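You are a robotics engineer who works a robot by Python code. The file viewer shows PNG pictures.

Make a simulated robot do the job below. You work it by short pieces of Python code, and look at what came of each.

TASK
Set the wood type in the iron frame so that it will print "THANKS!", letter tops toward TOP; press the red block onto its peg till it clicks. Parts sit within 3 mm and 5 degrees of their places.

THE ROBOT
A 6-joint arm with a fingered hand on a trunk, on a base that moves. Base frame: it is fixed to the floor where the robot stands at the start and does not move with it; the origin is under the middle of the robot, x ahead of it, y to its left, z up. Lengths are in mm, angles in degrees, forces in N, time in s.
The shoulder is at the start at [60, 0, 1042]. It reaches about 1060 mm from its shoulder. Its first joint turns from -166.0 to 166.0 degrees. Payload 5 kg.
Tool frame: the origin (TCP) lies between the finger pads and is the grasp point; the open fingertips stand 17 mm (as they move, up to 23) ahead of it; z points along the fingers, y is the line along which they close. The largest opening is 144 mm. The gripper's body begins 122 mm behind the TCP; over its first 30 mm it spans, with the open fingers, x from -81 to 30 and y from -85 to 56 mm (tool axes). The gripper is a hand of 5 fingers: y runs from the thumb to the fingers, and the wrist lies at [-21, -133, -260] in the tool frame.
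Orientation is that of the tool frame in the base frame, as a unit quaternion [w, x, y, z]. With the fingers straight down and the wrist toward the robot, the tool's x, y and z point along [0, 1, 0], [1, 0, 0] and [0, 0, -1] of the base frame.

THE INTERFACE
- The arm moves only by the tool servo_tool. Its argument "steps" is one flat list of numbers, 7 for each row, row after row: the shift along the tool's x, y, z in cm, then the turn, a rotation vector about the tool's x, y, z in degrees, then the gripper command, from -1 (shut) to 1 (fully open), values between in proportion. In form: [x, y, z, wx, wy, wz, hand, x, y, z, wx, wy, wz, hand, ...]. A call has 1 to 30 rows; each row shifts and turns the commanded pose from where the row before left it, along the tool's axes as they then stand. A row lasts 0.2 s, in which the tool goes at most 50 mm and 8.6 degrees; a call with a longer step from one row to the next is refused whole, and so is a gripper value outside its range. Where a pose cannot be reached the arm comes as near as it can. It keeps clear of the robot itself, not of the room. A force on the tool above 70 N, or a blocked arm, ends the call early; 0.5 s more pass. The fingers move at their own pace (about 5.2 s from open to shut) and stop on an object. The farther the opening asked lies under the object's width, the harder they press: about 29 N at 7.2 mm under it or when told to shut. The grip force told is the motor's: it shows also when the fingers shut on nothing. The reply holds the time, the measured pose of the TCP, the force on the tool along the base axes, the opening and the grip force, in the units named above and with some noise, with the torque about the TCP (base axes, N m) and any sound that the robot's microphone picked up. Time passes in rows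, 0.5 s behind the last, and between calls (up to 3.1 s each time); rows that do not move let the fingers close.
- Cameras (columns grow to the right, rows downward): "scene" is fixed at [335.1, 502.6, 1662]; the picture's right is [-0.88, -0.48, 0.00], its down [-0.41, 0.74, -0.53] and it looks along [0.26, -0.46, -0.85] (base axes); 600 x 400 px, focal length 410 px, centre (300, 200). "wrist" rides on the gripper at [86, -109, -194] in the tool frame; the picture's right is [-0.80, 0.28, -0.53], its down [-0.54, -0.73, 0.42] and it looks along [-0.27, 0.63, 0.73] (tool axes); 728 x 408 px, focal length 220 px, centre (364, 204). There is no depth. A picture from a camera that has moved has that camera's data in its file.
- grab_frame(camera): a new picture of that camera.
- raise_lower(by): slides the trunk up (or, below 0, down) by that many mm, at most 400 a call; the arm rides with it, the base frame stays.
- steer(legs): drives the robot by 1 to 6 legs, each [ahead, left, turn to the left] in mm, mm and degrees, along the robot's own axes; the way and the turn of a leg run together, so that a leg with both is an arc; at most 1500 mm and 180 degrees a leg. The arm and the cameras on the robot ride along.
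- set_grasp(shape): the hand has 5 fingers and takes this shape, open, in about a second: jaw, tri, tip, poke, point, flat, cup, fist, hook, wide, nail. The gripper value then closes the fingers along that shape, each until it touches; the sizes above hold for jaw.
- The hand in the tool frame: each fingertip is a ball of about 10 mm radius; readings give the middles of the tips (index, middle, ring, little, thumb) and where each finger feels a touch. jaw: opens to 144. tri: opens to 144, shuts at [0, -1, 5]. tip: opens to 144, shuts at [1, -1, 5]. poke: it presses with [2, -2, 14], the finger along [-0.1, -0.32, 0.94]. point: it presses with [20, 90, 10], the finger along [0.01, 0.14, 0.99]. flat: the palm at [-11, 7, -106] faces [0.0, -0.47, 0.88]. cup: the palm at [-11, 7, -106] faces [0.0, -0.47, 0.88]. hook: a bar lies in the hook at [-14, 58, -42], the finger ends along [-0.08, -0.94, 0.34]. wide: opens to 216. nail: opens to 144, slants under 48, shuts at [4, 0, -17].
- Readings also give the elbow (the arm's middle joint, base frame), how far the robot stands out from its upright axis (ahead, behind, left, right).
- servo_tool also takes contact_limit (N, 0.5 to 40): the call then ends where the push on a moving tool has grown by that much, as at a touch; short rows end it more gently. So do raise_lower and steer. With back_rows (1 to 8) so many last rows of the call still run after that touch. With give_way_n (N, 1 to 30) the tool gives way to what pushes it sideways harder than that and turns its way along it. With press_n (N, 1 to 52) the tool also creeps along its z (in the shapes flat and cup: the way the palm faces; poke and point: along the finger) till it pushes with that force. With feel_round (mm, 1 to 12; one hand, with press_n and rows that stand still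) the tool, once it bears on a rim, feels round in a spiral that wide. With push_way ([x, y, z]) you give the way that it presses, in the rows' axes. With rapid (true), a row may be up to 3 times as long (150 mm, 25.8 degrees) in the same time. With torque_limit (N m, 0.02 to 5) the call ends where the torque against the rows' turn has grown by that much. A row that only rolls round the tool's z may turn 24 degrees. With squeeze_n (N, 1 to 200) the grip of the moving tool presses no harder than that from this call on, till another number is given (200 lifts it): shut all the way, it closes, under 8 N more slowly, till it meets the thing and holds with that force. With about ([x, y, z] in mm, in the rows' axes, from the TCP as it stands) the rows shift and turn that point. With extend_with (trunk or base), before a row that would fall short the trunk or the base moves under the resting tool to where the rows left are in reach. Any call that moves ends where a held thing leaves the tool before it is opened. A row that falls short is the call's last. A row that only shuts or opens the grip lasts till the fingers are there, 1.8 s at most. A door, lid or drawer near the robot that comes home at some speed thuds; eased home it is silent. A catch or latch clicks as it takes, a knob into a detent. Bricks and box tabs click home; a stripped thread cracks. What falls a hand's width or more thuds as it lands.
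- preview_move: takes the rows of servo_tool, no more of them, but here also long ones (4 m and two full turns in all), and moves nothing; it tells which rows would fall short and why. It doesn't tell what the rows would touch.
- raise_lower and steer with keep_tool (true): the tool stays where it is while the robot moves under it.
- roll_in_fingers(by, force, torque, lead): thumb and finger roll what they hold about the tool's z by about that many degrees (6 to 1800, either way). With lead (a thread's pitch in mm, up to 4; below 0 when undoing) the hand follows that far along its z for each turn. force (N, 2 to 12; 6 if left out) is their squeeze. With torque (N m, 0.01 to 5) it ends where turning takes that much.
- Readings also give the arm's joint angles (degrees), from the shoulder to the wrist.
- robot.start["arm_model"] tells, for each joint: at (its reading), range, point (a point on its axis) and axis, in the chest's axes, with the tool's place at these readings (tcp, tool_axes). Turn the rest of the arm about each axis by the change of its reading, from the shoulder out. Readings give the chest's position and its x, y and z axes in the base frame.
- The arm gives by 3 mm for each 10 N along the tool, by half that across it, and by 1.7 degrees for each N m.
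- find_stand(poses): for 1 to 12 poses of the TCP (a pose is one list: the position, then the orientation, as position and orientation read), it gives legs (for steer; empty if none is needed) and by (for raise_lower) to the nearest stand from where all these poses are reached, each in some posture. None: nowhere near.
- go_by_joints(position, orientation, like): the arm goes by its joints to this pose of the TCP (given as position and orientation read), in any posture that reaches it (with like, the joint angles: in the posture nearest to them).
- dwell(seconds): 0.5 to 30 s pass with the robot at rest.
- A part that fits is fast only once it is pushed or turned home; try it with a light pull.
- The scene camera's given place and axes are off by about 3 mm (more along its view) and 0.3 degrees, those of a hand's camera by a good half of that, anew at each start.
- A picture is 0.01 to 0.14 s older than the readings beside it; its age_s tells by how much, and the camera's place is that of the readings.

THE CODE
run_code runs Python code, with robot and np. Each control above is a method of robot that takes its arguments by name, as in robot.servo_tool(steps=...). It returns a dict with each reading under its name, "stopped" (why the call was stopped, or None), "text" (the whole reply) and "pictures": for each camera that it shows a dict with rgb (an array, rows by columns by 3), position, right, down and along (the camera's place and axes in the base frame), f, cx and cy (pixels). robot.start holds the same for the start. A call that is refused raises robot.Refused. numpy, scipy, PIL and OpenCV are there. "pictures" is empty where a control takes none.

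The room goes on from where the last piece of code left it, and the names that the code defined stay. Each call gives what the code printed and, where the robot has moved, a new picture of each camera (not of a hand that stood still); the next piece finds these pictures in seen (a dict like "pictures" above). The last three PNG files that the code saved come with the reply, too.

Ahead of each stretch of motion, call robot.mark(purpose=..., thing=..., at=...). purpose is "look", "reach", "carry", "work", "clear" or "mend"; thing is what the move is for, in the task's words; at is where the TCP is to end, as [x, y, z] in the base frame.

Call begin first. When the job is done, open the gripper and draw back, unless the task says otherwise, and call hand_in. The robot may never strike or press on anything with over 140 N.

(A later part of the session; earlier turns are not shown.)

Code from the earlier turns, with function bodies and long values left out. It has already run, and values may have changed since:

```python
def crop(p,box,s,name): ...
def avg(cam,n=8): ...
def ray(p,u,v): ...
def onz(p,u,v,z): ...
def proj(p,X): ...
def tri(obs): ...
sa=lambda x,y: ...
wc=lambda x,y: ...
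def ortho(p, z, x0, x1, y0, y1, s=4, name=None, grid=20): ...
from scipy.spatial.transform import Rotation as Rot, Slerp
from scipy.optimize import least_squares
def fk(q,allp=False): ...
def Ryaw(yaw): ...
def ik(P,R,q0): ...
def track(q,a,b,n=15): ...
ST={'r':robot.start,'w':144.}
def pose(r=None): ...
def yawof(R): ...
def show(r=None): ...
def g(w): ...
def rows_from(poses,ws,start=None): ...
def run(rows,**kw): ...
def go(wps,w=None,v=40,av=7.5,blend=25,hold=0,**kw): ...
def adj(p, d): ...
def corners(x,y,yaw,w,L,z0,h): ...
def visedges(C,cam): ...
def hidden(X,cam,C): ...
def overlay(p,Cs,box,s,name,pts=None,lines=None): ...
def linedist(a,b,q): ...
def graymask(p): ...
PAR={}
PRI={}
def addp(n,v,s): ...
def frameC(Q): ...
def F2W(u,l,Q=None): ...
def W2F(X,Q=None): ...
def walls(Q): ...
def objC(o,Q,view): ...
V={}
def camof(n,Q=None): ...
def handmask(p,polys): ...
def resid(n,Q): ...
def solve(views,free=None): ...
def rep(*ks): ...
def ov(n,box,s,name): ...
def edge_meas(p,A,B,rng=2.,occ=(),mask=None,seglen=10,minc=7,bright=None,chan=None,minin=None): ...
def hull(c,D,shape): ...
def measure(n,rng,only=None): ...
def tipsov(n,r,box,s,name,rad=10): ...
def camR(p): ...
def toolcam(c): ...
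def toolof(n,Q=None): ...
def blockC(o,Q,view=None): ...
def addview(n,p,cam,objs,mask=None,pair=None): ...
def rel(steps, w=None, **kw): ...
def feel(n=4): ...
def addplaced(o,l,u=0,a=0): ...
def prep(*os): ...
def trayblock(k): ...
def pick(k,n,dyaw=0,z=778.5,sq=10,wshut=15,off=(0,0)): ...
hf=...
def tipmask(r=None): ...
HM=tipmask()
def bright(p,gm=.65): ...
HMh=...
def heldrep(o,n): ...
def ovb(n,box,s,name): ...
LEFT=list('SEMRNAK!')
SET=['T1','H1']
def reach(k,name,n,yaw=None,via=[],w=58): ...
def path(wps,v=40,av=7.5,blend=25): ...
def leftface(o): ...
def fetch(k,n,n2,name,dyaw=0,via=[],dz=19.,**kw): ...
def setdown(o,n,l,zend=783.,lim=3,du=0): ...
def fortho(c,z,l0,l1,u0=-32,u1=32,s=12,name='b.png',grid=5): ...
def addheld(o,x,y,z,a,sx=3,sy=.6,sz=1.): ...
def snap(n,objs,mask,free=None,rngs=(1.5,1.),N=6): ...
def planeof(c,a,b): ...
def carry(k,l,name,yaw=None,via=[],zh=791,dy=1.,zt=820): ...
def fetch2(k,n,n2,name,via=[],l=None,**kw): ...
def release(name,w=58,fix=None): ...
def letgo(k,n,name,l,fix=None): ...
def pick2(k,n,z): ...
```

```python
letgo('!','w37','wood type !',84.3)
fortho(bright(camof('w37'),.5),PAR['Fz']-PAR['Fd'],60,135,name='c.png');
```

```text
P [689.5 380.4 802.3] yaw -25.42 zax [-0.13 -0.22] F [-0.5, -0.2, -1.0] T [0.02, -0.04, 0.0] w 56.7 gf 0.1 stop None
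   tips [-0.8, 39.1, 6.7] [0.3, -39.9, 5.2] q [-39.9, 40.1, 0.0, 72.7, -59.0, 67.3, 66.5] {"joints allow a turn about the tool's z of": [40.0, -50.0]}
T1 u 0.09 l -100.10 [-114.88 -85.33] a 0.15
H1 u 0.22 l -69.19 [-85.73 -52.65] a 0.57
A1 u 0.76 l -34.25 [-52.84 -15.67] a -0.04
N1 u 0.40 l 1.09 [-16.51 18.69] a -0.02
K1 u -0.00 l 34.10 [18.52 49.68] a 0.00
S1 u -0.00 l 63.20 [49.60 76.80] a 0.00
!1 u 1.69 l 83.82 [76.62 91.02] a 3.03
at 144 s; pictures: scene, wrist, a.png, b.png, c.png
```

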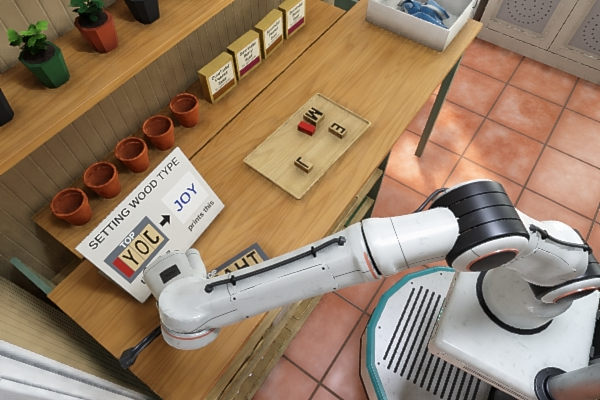

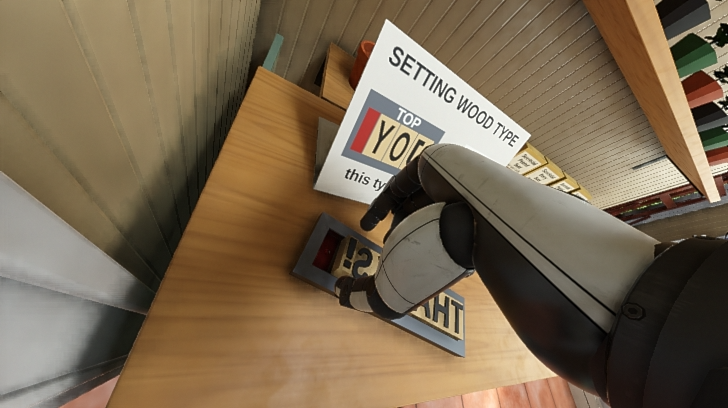

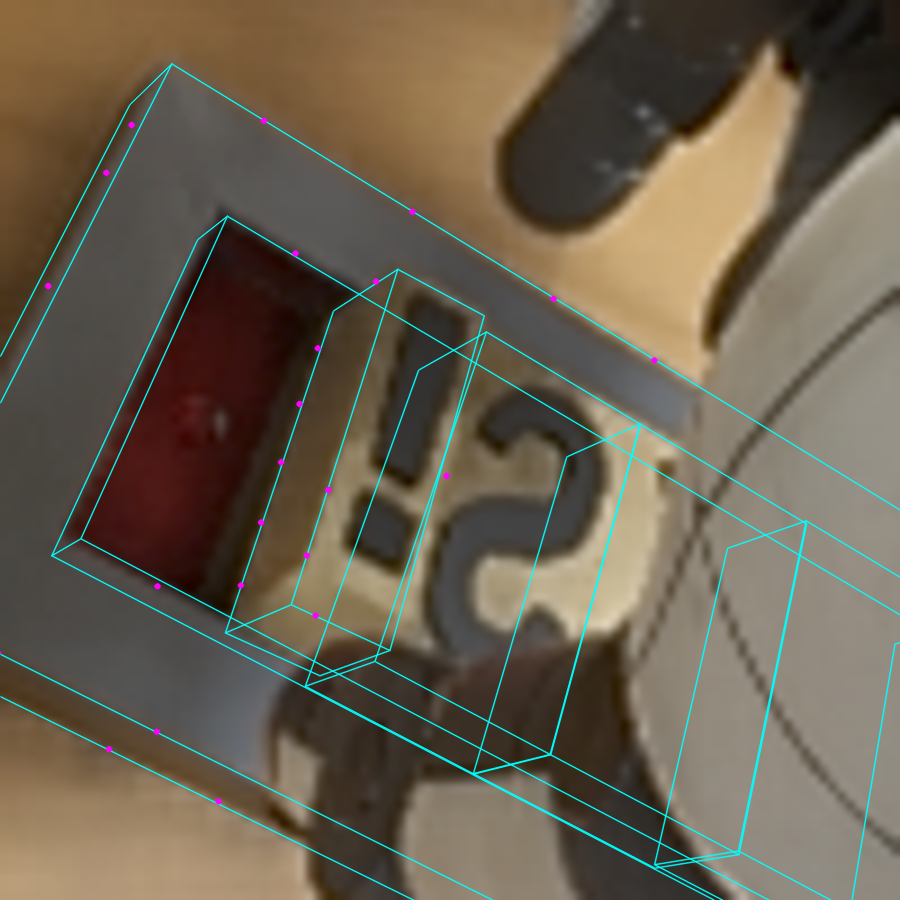

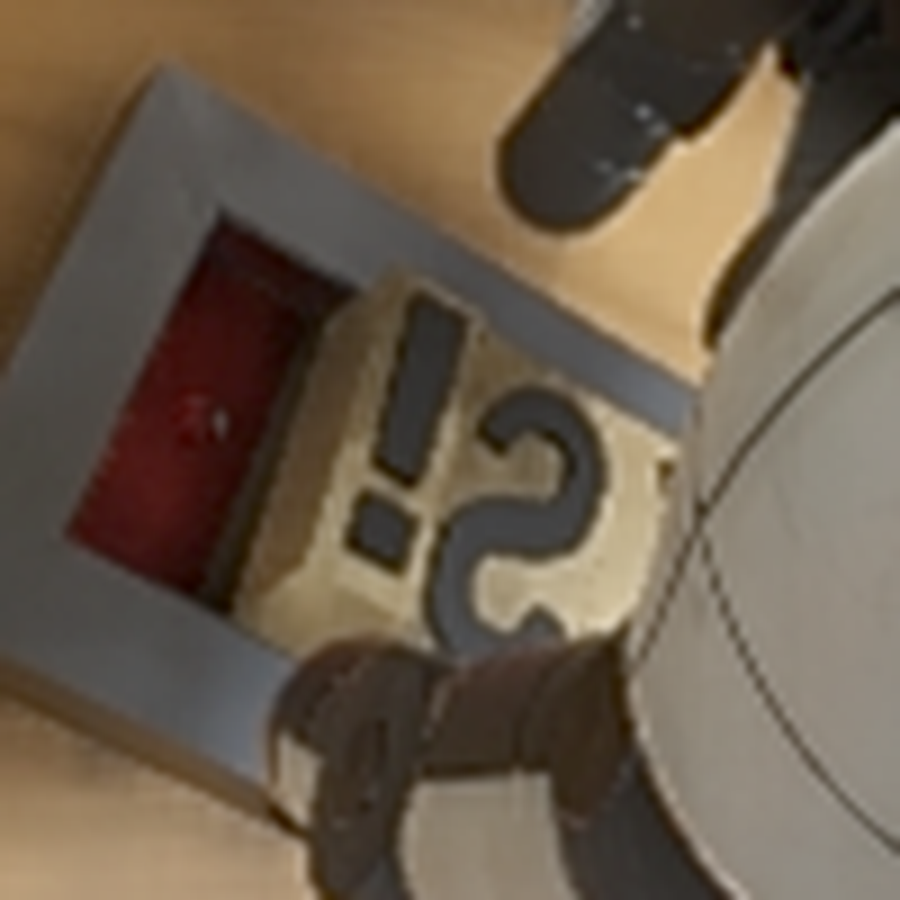

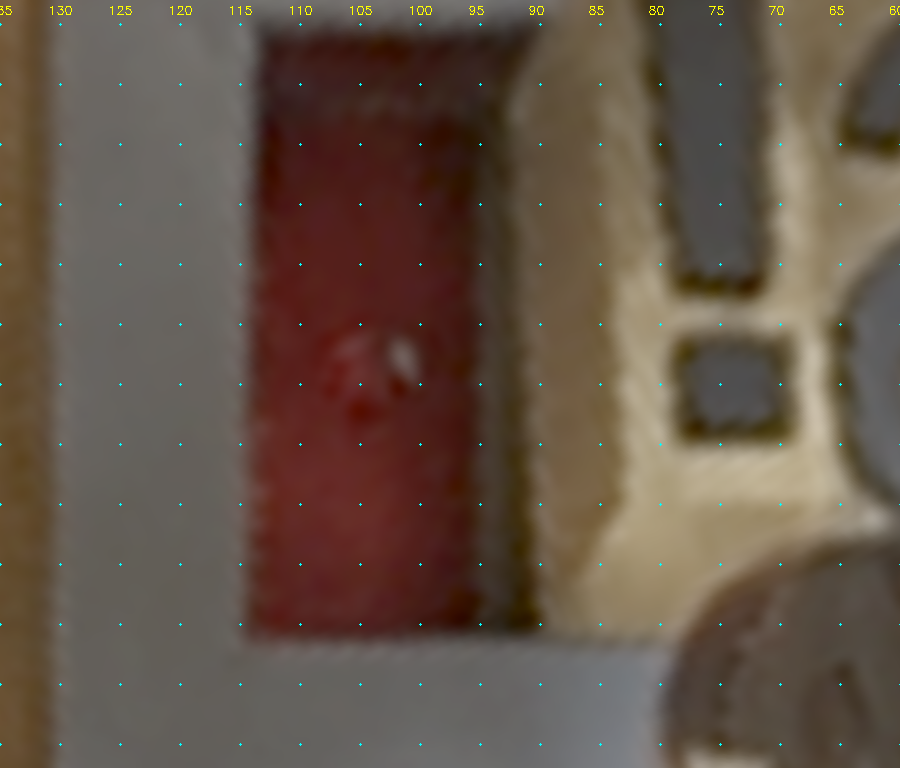

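```python
SET.remove('!1')
W=avg('wrist');addview('w37',W,'wrist',SET+['Fo','Fi'],HM|handmask(W,[[(328,273),(339,240),(349,232),(361,240),(352,280)]]))
V['w37']['skip']={('Fo',0,3),('Fo',4,7)}
for rng in (2,1.5,1): measure('w37',rng);solve(['w37'],['w37_%d'%i for i in range(6)])
print(np.array([PAR['w37_%d'%i] for i in range(6)]),W2F(toolof('w37')[0]))
c=camof('w37');px=lambda x,y:np.array([305+x/9,205+y/9])
def tilted(x):
    C=corners(0,0,0,14.6,47.8,-9.5,19)@Rot.from_euler('yxz',x[3:6],degrees=True).as_matrix().T+x[:3]
    return np.c_[F2W(C[:,0],C[:,1]).T,C[:,2]]
obs={0:px(397,268),1:px(481,319),3:px(308,564),2:px(408,624),7:px(232,612),4:px(320,324)}
s=least_squares(lambda x:np.r_[np.concatenate([proj(c,tilted(x)[i])-q for i,q in obs.items()])/.4,(x[1]-84.3)/.7,x[4]/2,(W2F(tilted(x))[7,0]+24.8)/.5],[1,84,769,8,0,0])
print(s.x,np.abs(s.fun).max());print(W2F(tilted(s.x)))
overlay(bright(c),[tilted(s.x),*frameC(PAR)],(305,205,405,305),9,'a.png')
```

```text
[ 1.18  0.44  0.12 -0.04  0.13 -0.08] [ -0.44  82.61 803.42]
[  0.56  84.03 770.36  11.16   1.91  -0.8 ] 1.9702674974342926
[[ 25.95  90.82 775.29]
 [ 25.74  76.23 774.81]
 [-21.15  76.57 784.05]
 [-20.95  91.16 784.54]
 [ 22.28  91.49 756.66]
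 [ 22.08  76.9  756.17]
 [-24.82  77.25 765.42]
 [-24.62  91.84 765.91]]
at 144 s; pictures: a.png
```

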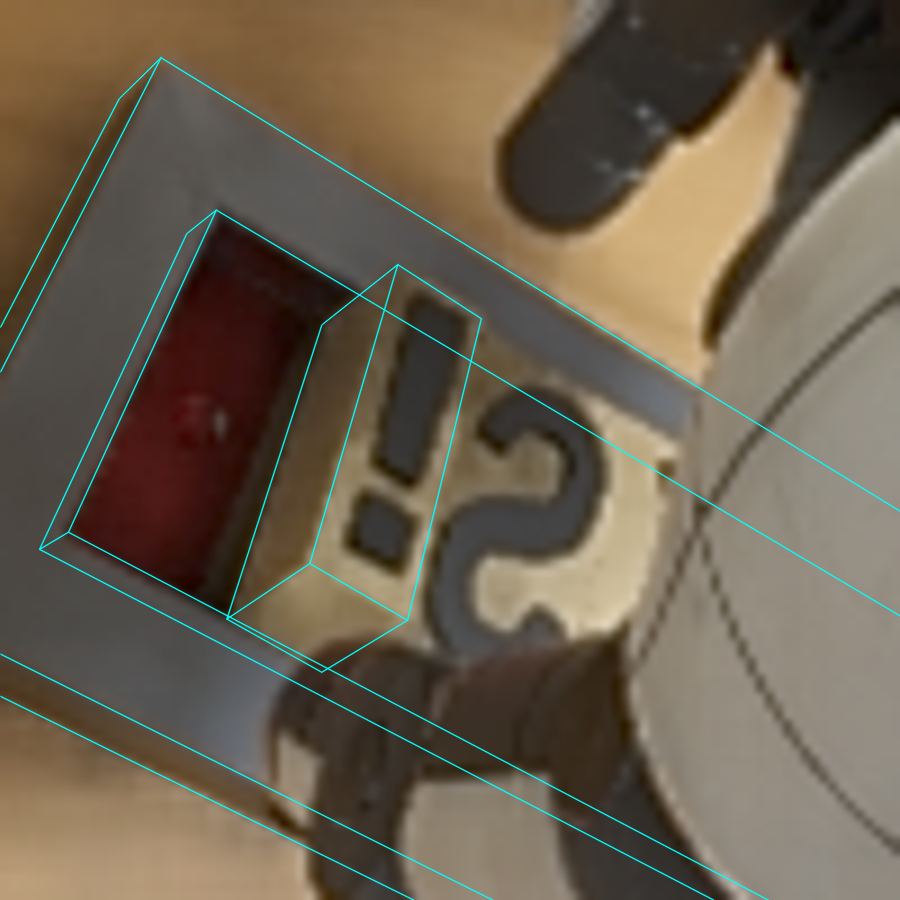

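```python
robot.mark(purpose='mend',thing='wood type !',at=[*F2W(27.5,84).round(1).tolist(),794])
r=rel([(3,.5,4.5,0),(13,.8,.5,0),(12,0,-1,0)])
W=snap('w38',SET[:-1]+['Fo','Fi'],HM|handmask(W,[[(310,300),(330,250),(361,250),(352,310)]]));print(W2F(toolof('w38')[0]))
P,R=toolof('w38');print('thumb',W2F(P+R@np.array(r['fingertips'][4])))
overlay(bright(camof('w38')),[tilted(s.x),*frameC(PAR)],(285,225,385,325),9,'a.png')
```

```text
P [716.4 369.4 806.5] yaw -25.48 zax [-0.39 -0.24] F [0.4, 0.5, -0.6] T [0.02, 0.0, 0.01] w 56.7 gf 0.0 stop None
   tips [-0.8, 39.1, 6.7] [0.3, -39.9, 5.2] q [-37.7, 42.6, 0.0, 67.9, -57.9, 67.9, 62.6] {"joints allow a turn about the tool's z of": [40.0, -50.0]}
[ 29.39  84.86 806.1 ]
thumb [-10.51  85.8  800.98]
at 145 s; pictures: scene, wrist, a.png
```

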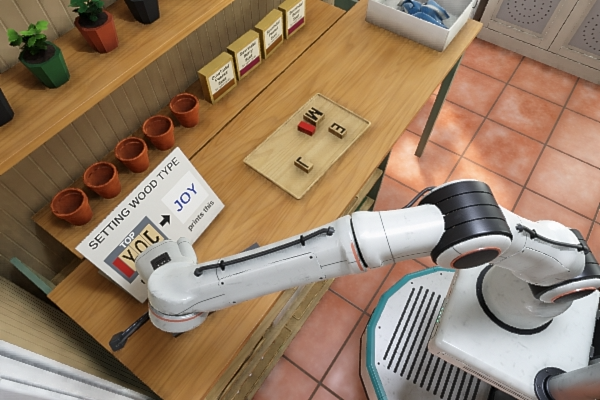

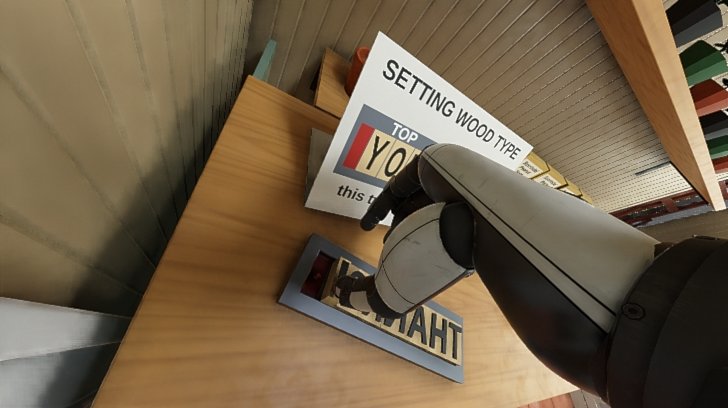

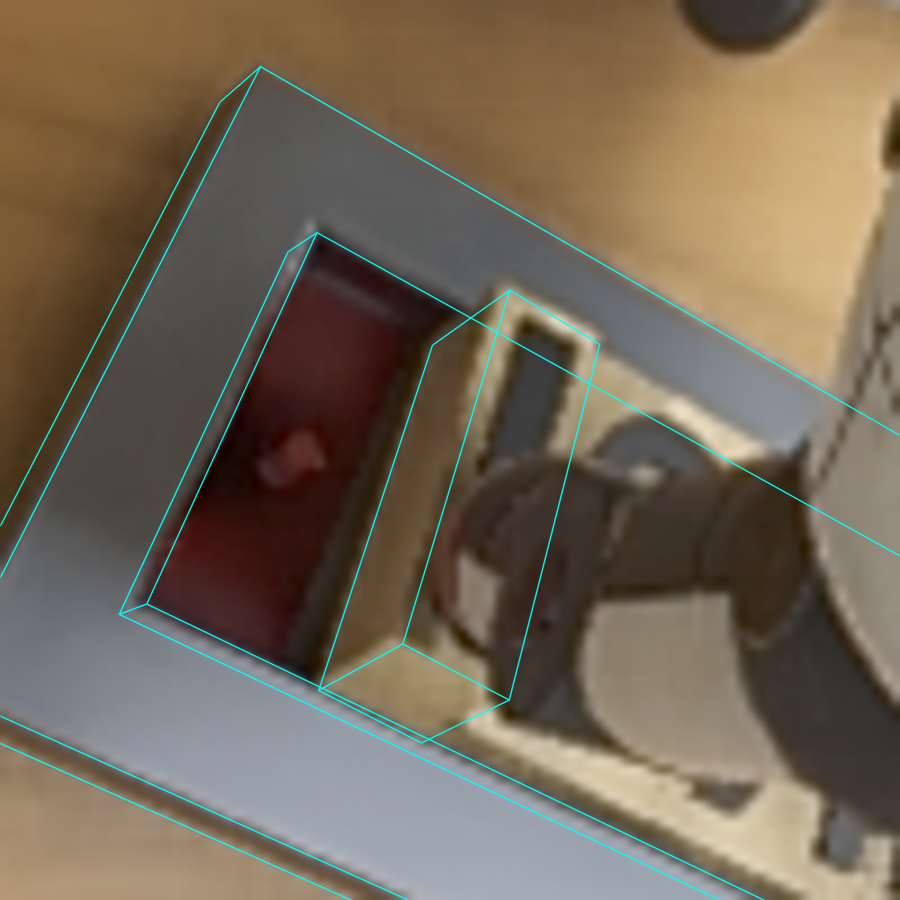

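```python
r=rel([(-.5,-1.8,-1.5,0)]+[(-.2,0,-1.6,0)]*8,contact_limit=8)
W=snap('w39',SET[:-1]+['Fo','Fi'],HM|handmask(W,[[(310,300),(330,245),(361,245),(352,310)]]));print(W2F(toolof('w39')[0]))
addplaced('!1',84.3)
overlay(bright(camof('w39')),[blockC('!1',PAR),*frameC(PAR)],(285,225,385,325),9,'a.png');crop(bright(W),(285,225,385,325),9,'b.png')
```

```text
P [713.2 370.5 792.9] yaw -25.48 zax [-0.23 -0.28] F [-1.0, 0.8, 0.8] T [0.04, 0.04, 0.02] w 58.8 gf 0.1 stop None
   tips [-0.8, 39.1, 6.7] [0.3, -41.4, 3.7] q [-37.9, 42.9, 0.0, 69.5, -58.2, 66.3, 64.7] {'touch': [None, None, None, None, [-3.9, -44.2, 16.1]], "joints allow a turn about the tool's z of": [40.0, -50.0]}
[ 25.74  83.76 793.09]
at 147 s; pictures: scene, wrist, a.png, b.png
```

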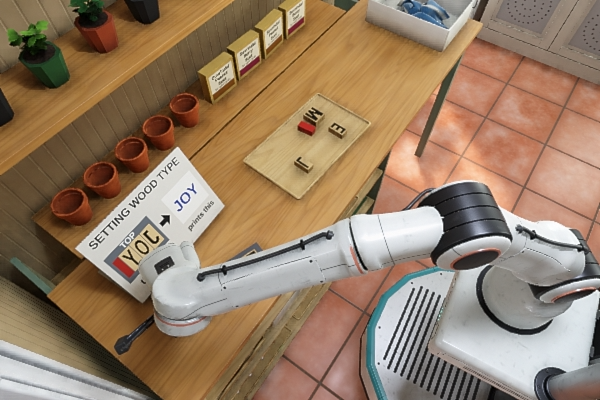

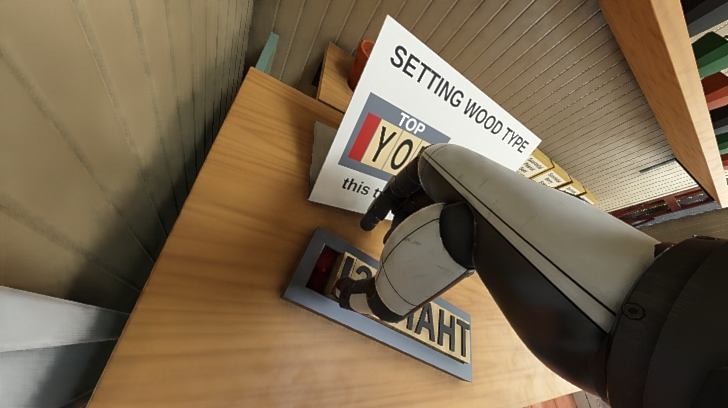

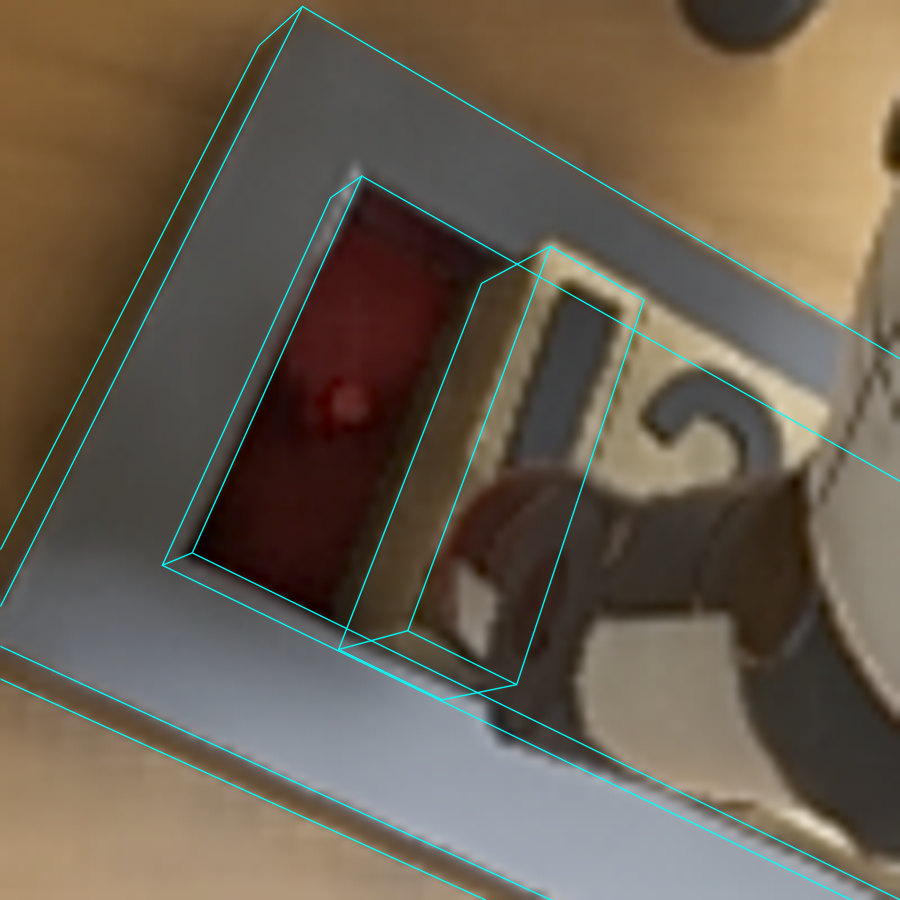

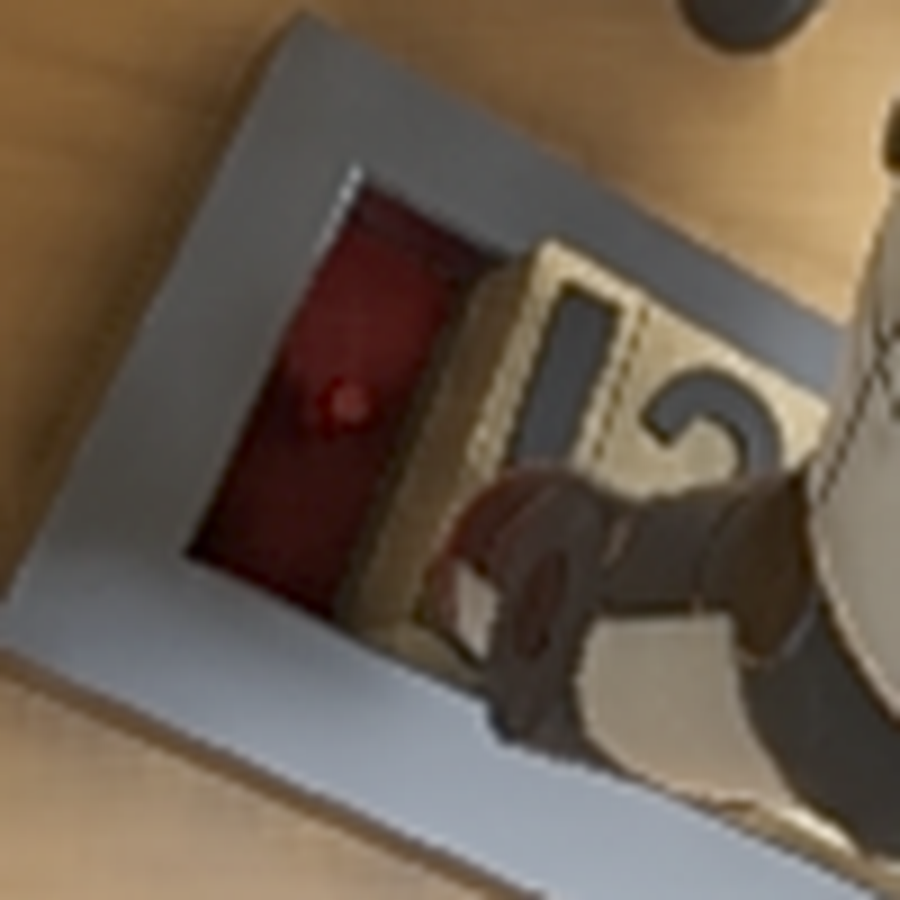

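```python
r=rel([(-.3,0,-1,0)]*3+[(0,0,0,0)]*2,contact_limit=4)
W=snap('w40',SET[:-1]+['Fo','Fi'],HM|handmask(W,[[(310,300),(330,245),(361,245),(352,310)]]));print(W2F(toolof('w40')[0]))
overlay(bright(camof('w40')),[blockC('!1',PAR),*frameC(PAR)],(285,225,385,325),9,'a.png');crop(bright(W),(285,225,385,325),9,'b.png')
```

```text
P [713.4 369.4 792. ] yaw -25.48 zax [-0.61 -0.11] F [-1.9, 1.2, 1.3] T [0.02, 0.09, -0.01] w 56.8 gf 0.1 stop stopped in row 4: the force on the tool changed by as much as was asked; the commanded pose now lies on the row's line, as far along as the tool got
   tips [-0.8, 39.1, 6.7] [0.3, -41.1, 3.8] q [-37.9, 42.9, 0.0, 69.3, -57.8, 66.5, 64.2] {'touch': [None, None, None, None, [-1.9, -41.5, 15.8]], "joints allow a turn about the tool's z of": [40.0, -50.0], 'stopped in row 4': "the force on the tool changed by as much as was asked; the commanded pose now lies on the row's line, as far along as the tool got"}
[ 24.07  83.91 793.29]
at 148 s; pictures: scene, wrist, a.png, b.png
```

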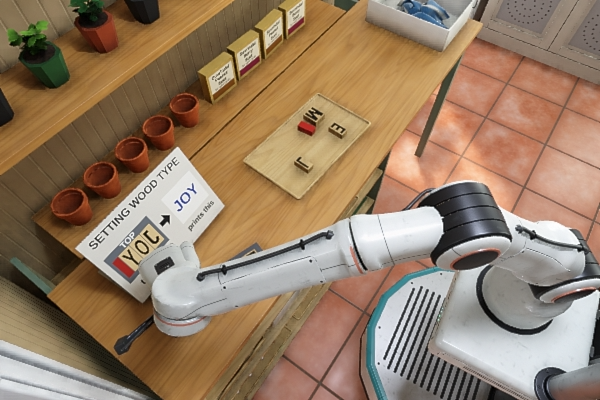

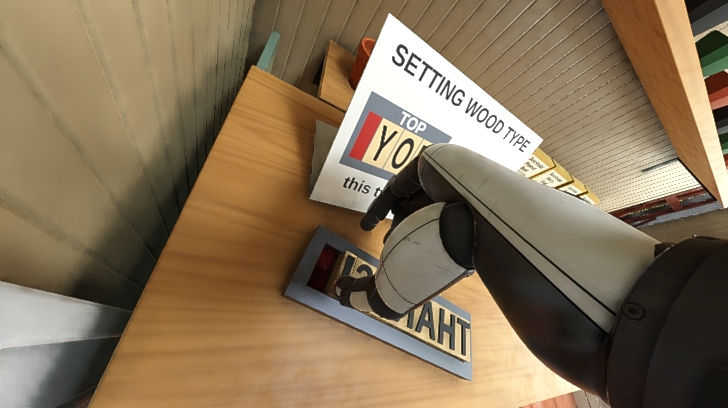

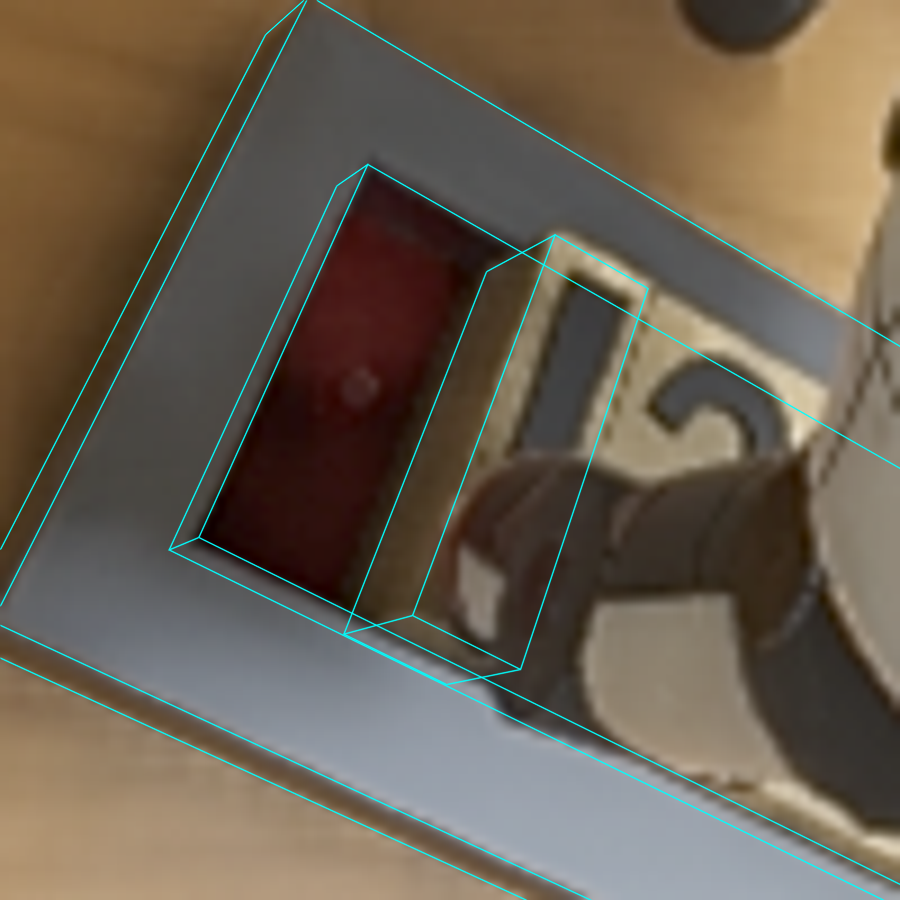

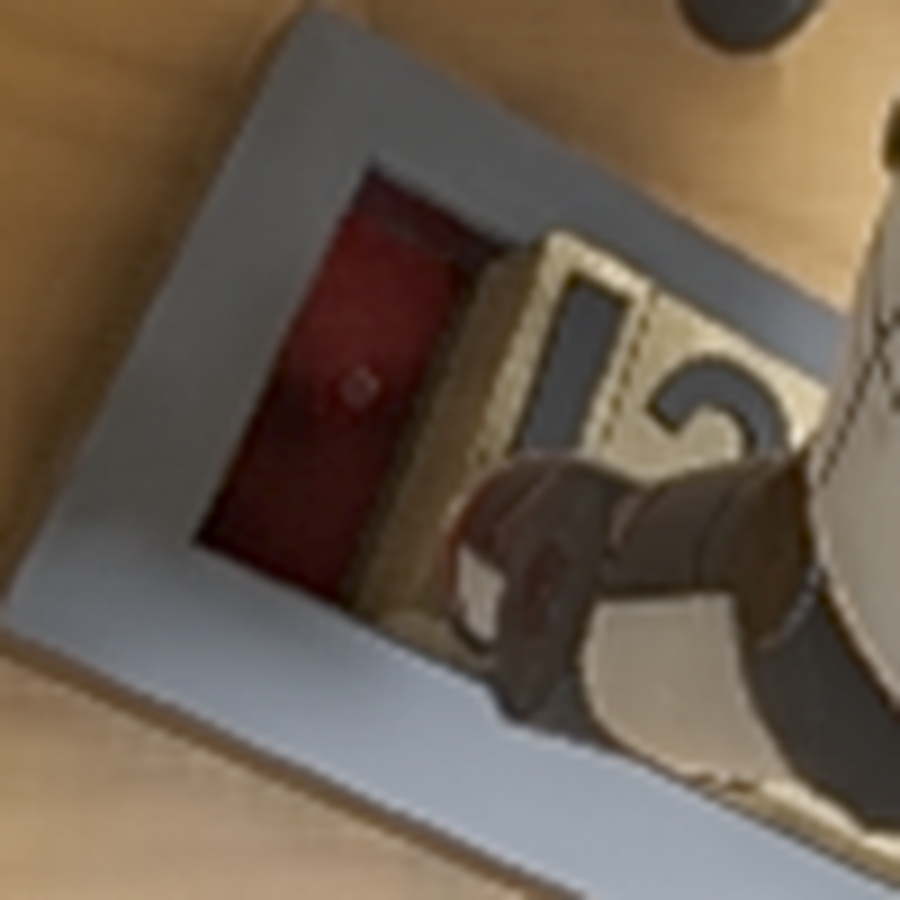

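```python
SET.append('!1')
p,a=trayblock('R');P,R=pose()
robot.mark(purpose='reach',thing='red block',at=[*p.round(1).tolist(),777])
r=go([[P[0],P[1],818,-25.5],[695,120,820,-15],[p[0],p[1]+20,820,a],[*p,804,a]],w=58,v=38,av=8,blend=14)
n='w41';W=snap(n,[x+'0' for x in LEFT],HM)
print(trayblock('R'),toolof(n)[0],len(V[n]['obs']),np.array([PAR[n+'_%d'%i] for i in range(6)]));ovb(n,(290,200,430,340),7,'a.png')
S41=avg('scene');crop(S41,(150,235,285,345),8,'c.png');addview('s41',S41,'scene',SET+['Fo','Fi']);fortho(camof('s41'),775.3,-135,135,-45,45,5,'b.png',10);
```

```text
P [ 702.3 -204.5  804. ] yaw -1.78 zax [-0.   -0.16] F [-0.1, 0.3, 0.0] T [0.03, 0.03, 0.0] w 57.3 gf 0.0 stop None
   tips [-0.8, 39.1, 6.7] [0.3, -41.1, 3.8] q [23.6, 24.7, 0.0, 97.2, 22.9, 30.2, -53.4] {"joints allow a turn about the tool's z of": [0.0, -100.0]}
(array([ 703.38, -207.42]), np.float64(-1.8000098015484896)) [ 702.09 -204.81  802.61] 38 [-0.16 -0.14 -0.35  0.01 -0.02  0.02]
at 153 s; pictures: scene, wrist, a.png, c.png, b.png
```

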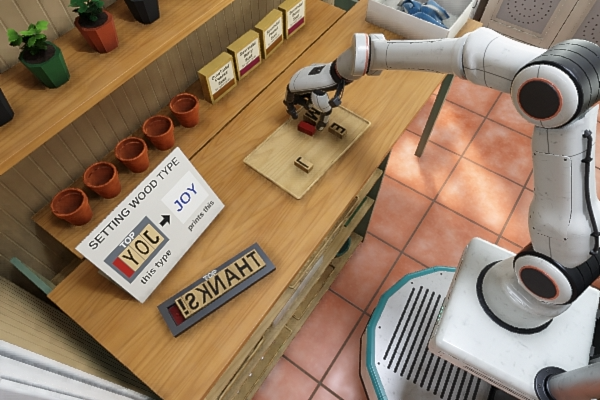

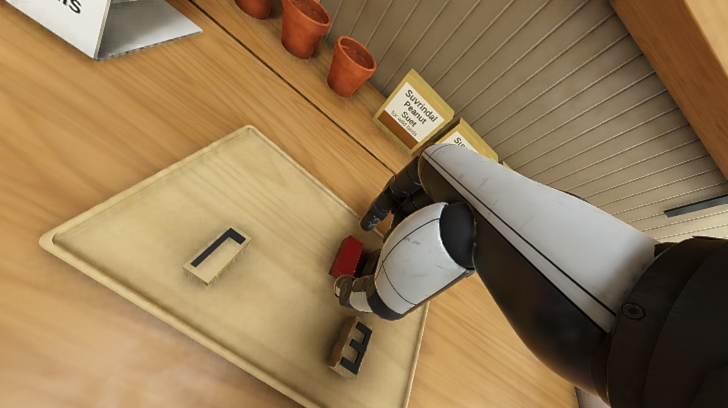

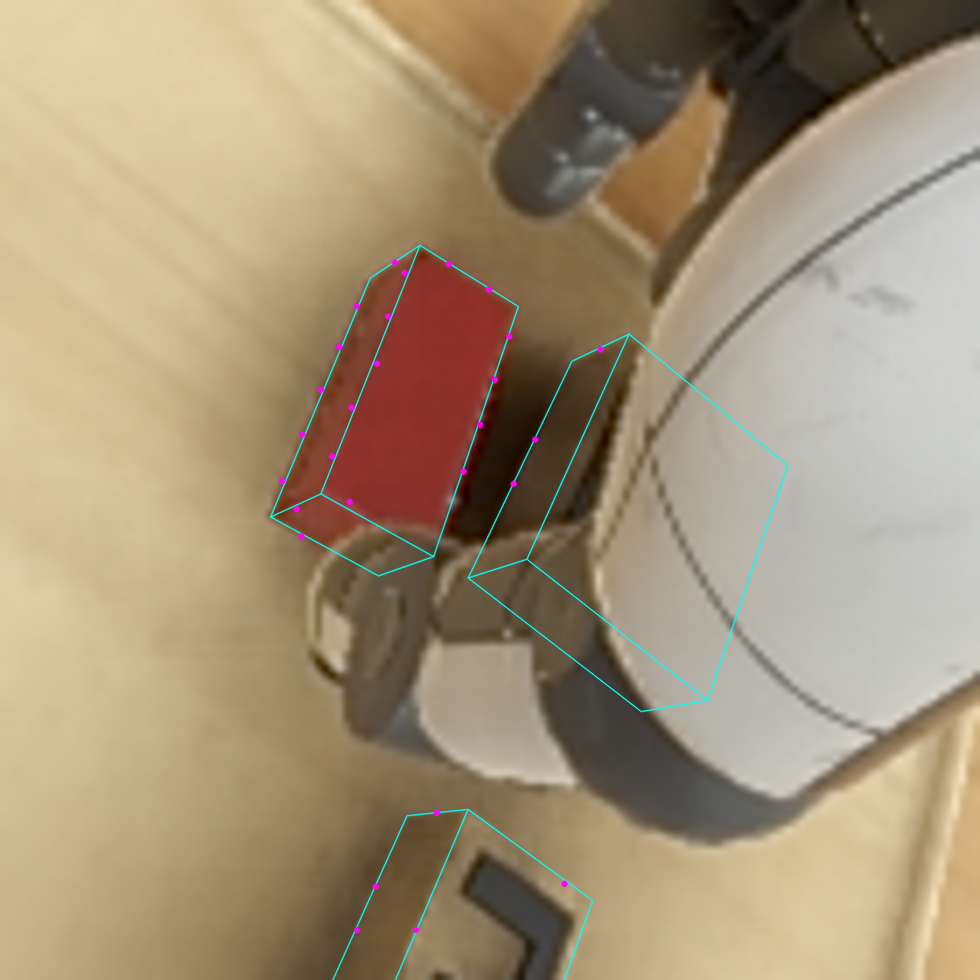

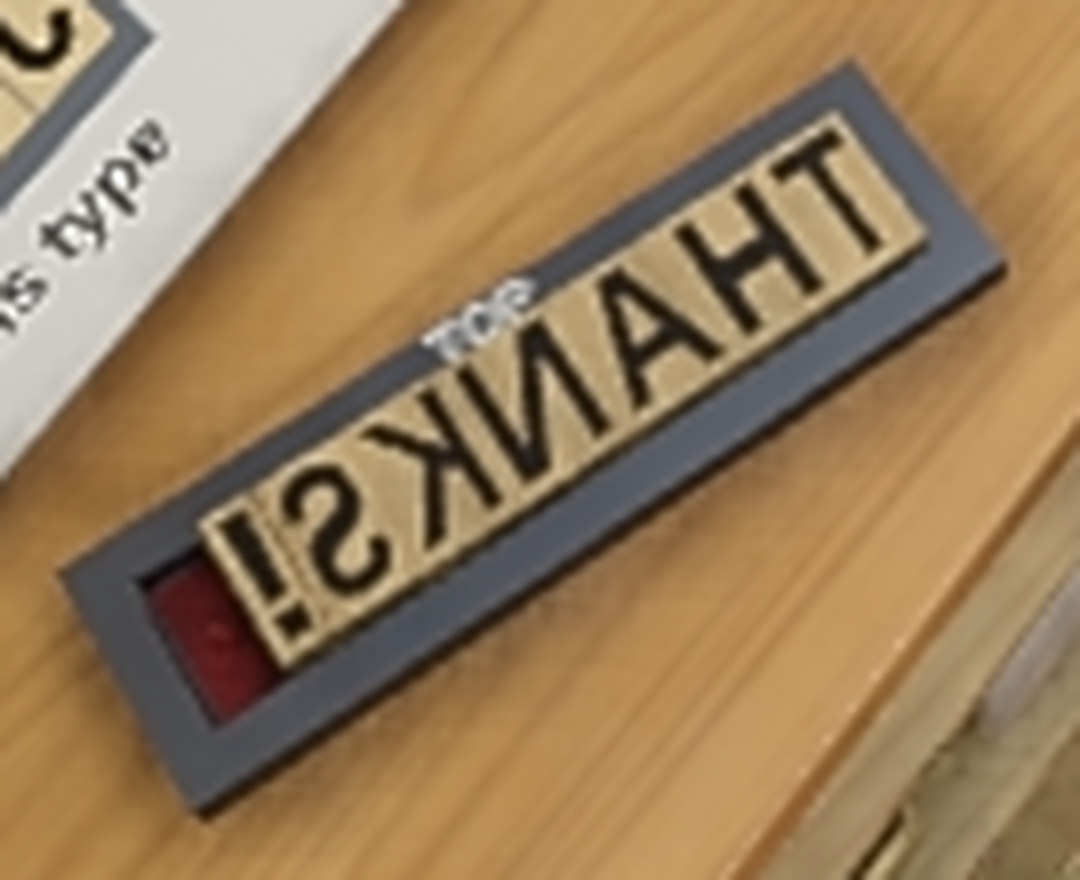

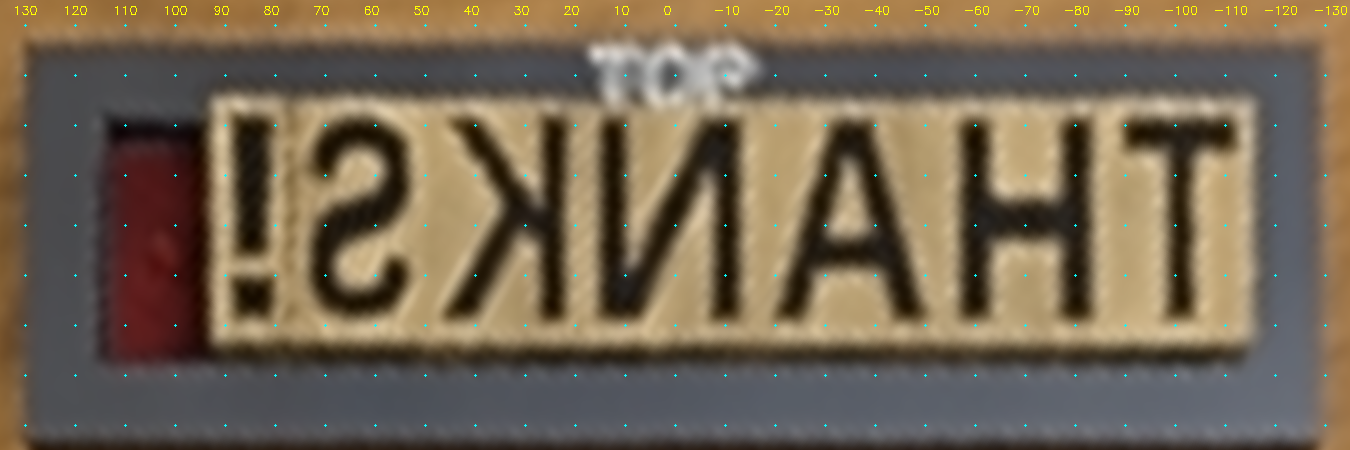

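```python
def carry(k,l,name,yaw=None,via=[],zh=791,dy=1.,zt=820):
    yaw=PAR['Fa']
    robot.mark(purpose='carry',thing=name,at=[*F2W(0,l).round(1).tolist(),783.5])
    P,R=pose();p=F2W(0,l+3);y0=ST['yaw']
    return go([[P[0],P[1],zt,y0]]+via+[[*p,zt,yaw],[*p,zh,yaw]],v=28,av=7.5,blend=18)
if pick2('R','w41',PAR['z0']+19.3): print(fetch2('R','w41','w42','red block',l=103.5,zh=792,zt=818))
```

```text
P [ 704.1 -208.   778. ] yaw -1.62 zax [ 0.08 -0.08] F [-0.3, -0.7, 0.6] T [-0.03, 0.01, -0.01] w 57.3 gf 0.0 stop None
   tips [-0.8, 39.1, 6.7] [0.3, -41.1, 3.8] q [23.9, 27.2, 0.0, 97.3, 26.7, 27.9, -56.6] {"joints allow a turn about the tool's z of": [0.0, -100.0]}
off [ 1.76 -1.09  0.54]
P [ 702.8 -205.   777.1] yaw -1.78 zax [ 0.16 -0.16] F [-0.6, -0.3, -0.9] T [-0.01, -0.02, -0.01] w 42.3 gf 4.9 stop None
   tips [0.7, 31.6, 5.2] [0.1, -33.0, 3.7] q [23.7, 26.9, 0.0, 97.9, 27.0, 27.5, -56.5] {'mean force': [-0.15, -0.06, -0.25], 'touch': [[-0.2, 23.9, 6.0], None, None, None, [0.4, -24.0, 3.9]], "joints allow a turn about the tool's z of": [0.0, -100.0]}
grasp z 777.6072993512073
P [701.  399.8 796.3] yaw -24.08 zax [0.07 0.32] F [-0.4, -0.1, -0.3] T [0.0, 0.01, -0.02] w 42.3 gf 4.6 stop None
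   tips [0.7, 31.6, 5.2] [1.0, -32.9, 3.5] q [-40.4, 43.1, 0.0, 68.7, -58.5, 67.0, 65.5] {'touch': [[-0.5, 24.3, 6.6], None, None, None, [0.7, -24.0, 3.8]], "joints allow a turn about the tool's z of": [40.0, -50.0]}
Rh=18.75(0.12)  Rhx=-0.26(0.20)  Rhy=0.05(0.30)  Rhz=10.41(0.42)  Rha=-0.52(0.48)  Rhrx=0.24(0.85)  Rhry=1.97(0.61)
[[ 24.65 115.15 776.78]
 [ 24.53  93.57 775.9 ]
 [-22.91  93.81 776.07]
 [-22.8  115.38 776.95]]
bottom centre [  0.87 104.48 776.43] yaw -0.29 tool [699.9  398.38 796.2 ]
True
at 163 s; pictures: scene, wrist, c.png, b.png, a.png
```

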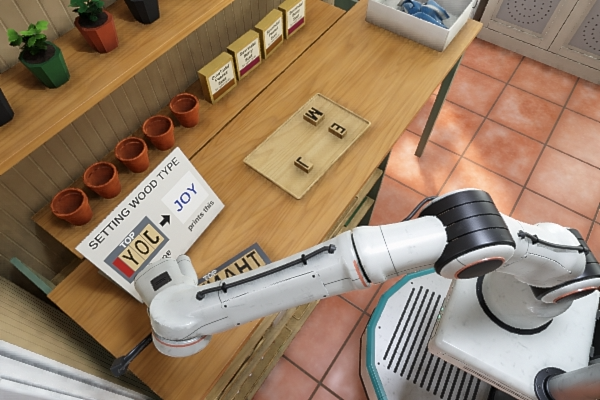

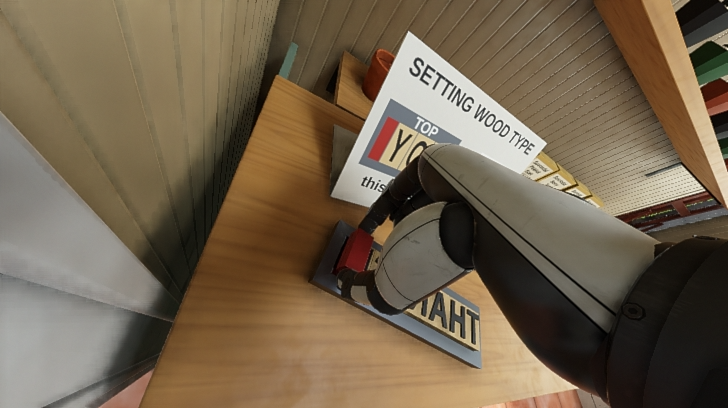

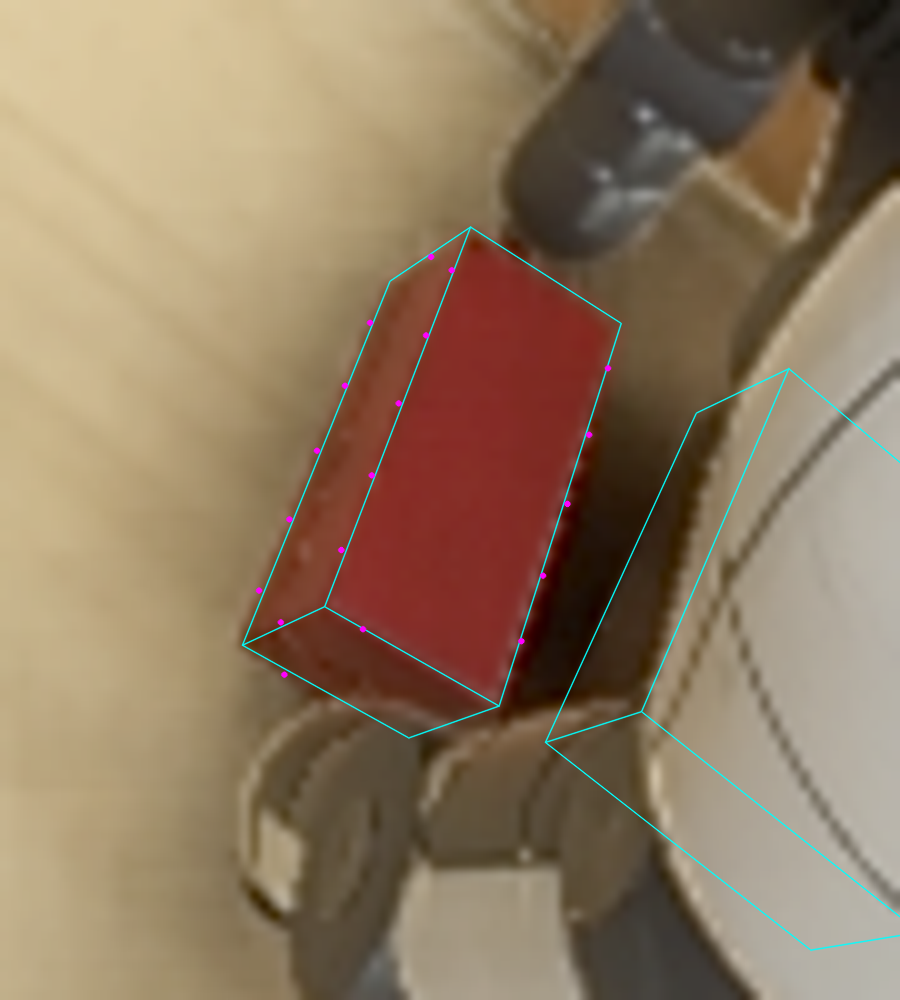

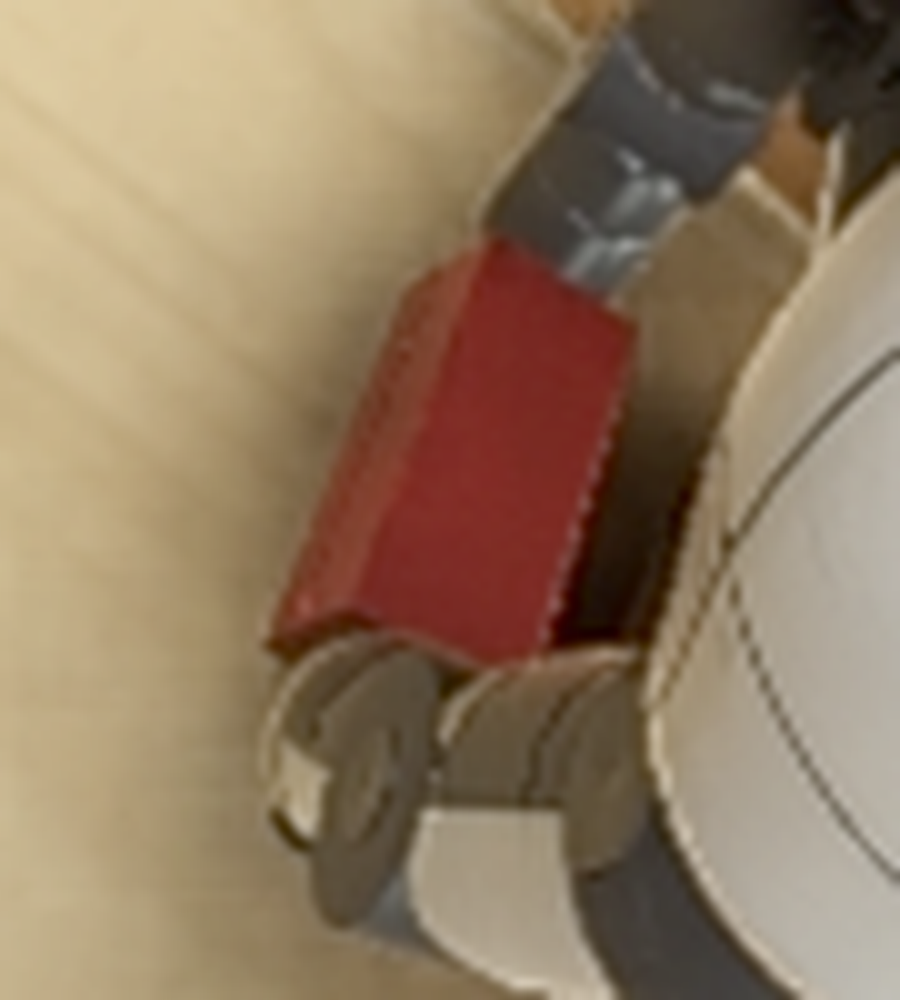

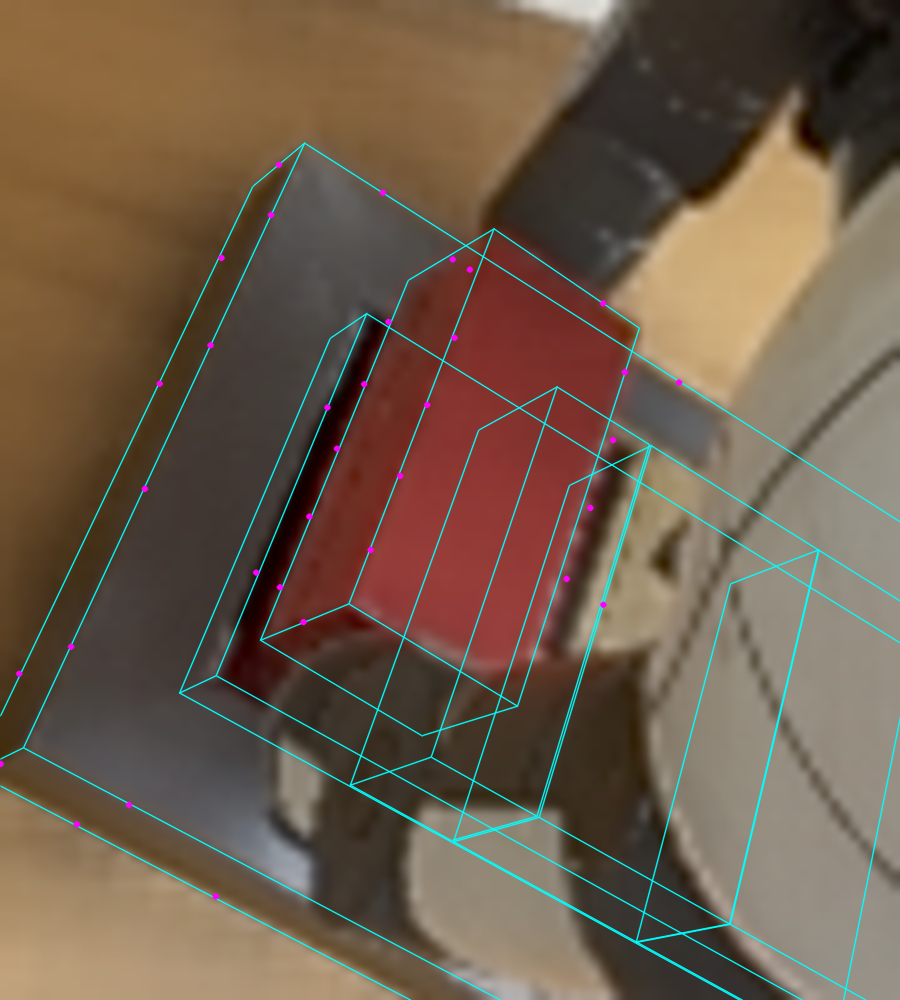

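```python
setdown('Rh','w43',103.4,zend=784.,du=.4)
```

```text
[[ 24.64 115.13 776.78]
 [ 24.53  93.56 775.91]
 [-22.92  93.81 776.09]
 [-22.8  115.39 776.95]]
bottom centre [  0.86 104.47 776.43] yaw -0.31 tool [699.9  398.38 796.21]
P [698.6 398.6 785. ] yaw -24.18 zax [0.16 0.38] F [-1.0, 1.2, 1.3] T [0.03, 0.02, -0.04] w 42.4 gf 5.1 stop None
   tips [0.7, 31.6, 5.2] [-0.7, -32.5, 4.3] q [-40.3, 43.7, 0.0, 69.6, -58.6, 65.7, 67.0] {'mean force': [-1.2, 1.14, 0.65], 'touch': [[1.1, 27.1, 7.2], None, None, None, [-0.6, -23.3, 4.3]], "joints allow a turn about the tool's z of": [40.0, -50.0]}
Rh=18.75(0.12)  Rhx=-1.22(0.22)  Rhy=-0.46(0.46)  Rhz=10.23(0.46)  Rha=-0.06(0.57)  Rhrx=0.21(0.93)  Rhry=0.53(0.67)
[[ 23.68 113.61 765.14]
 [ 23.74  92.01 764.82]
 [-23.7   91.87 764.94]
 [-23.77 113.47 765.26]]
bottom centre [ -0.01 102.74 765.04] yaw 0.17 tool [699.33 398.06 784.65]
at 165 s; pictures: scene, wrist, a.png, b.png
```

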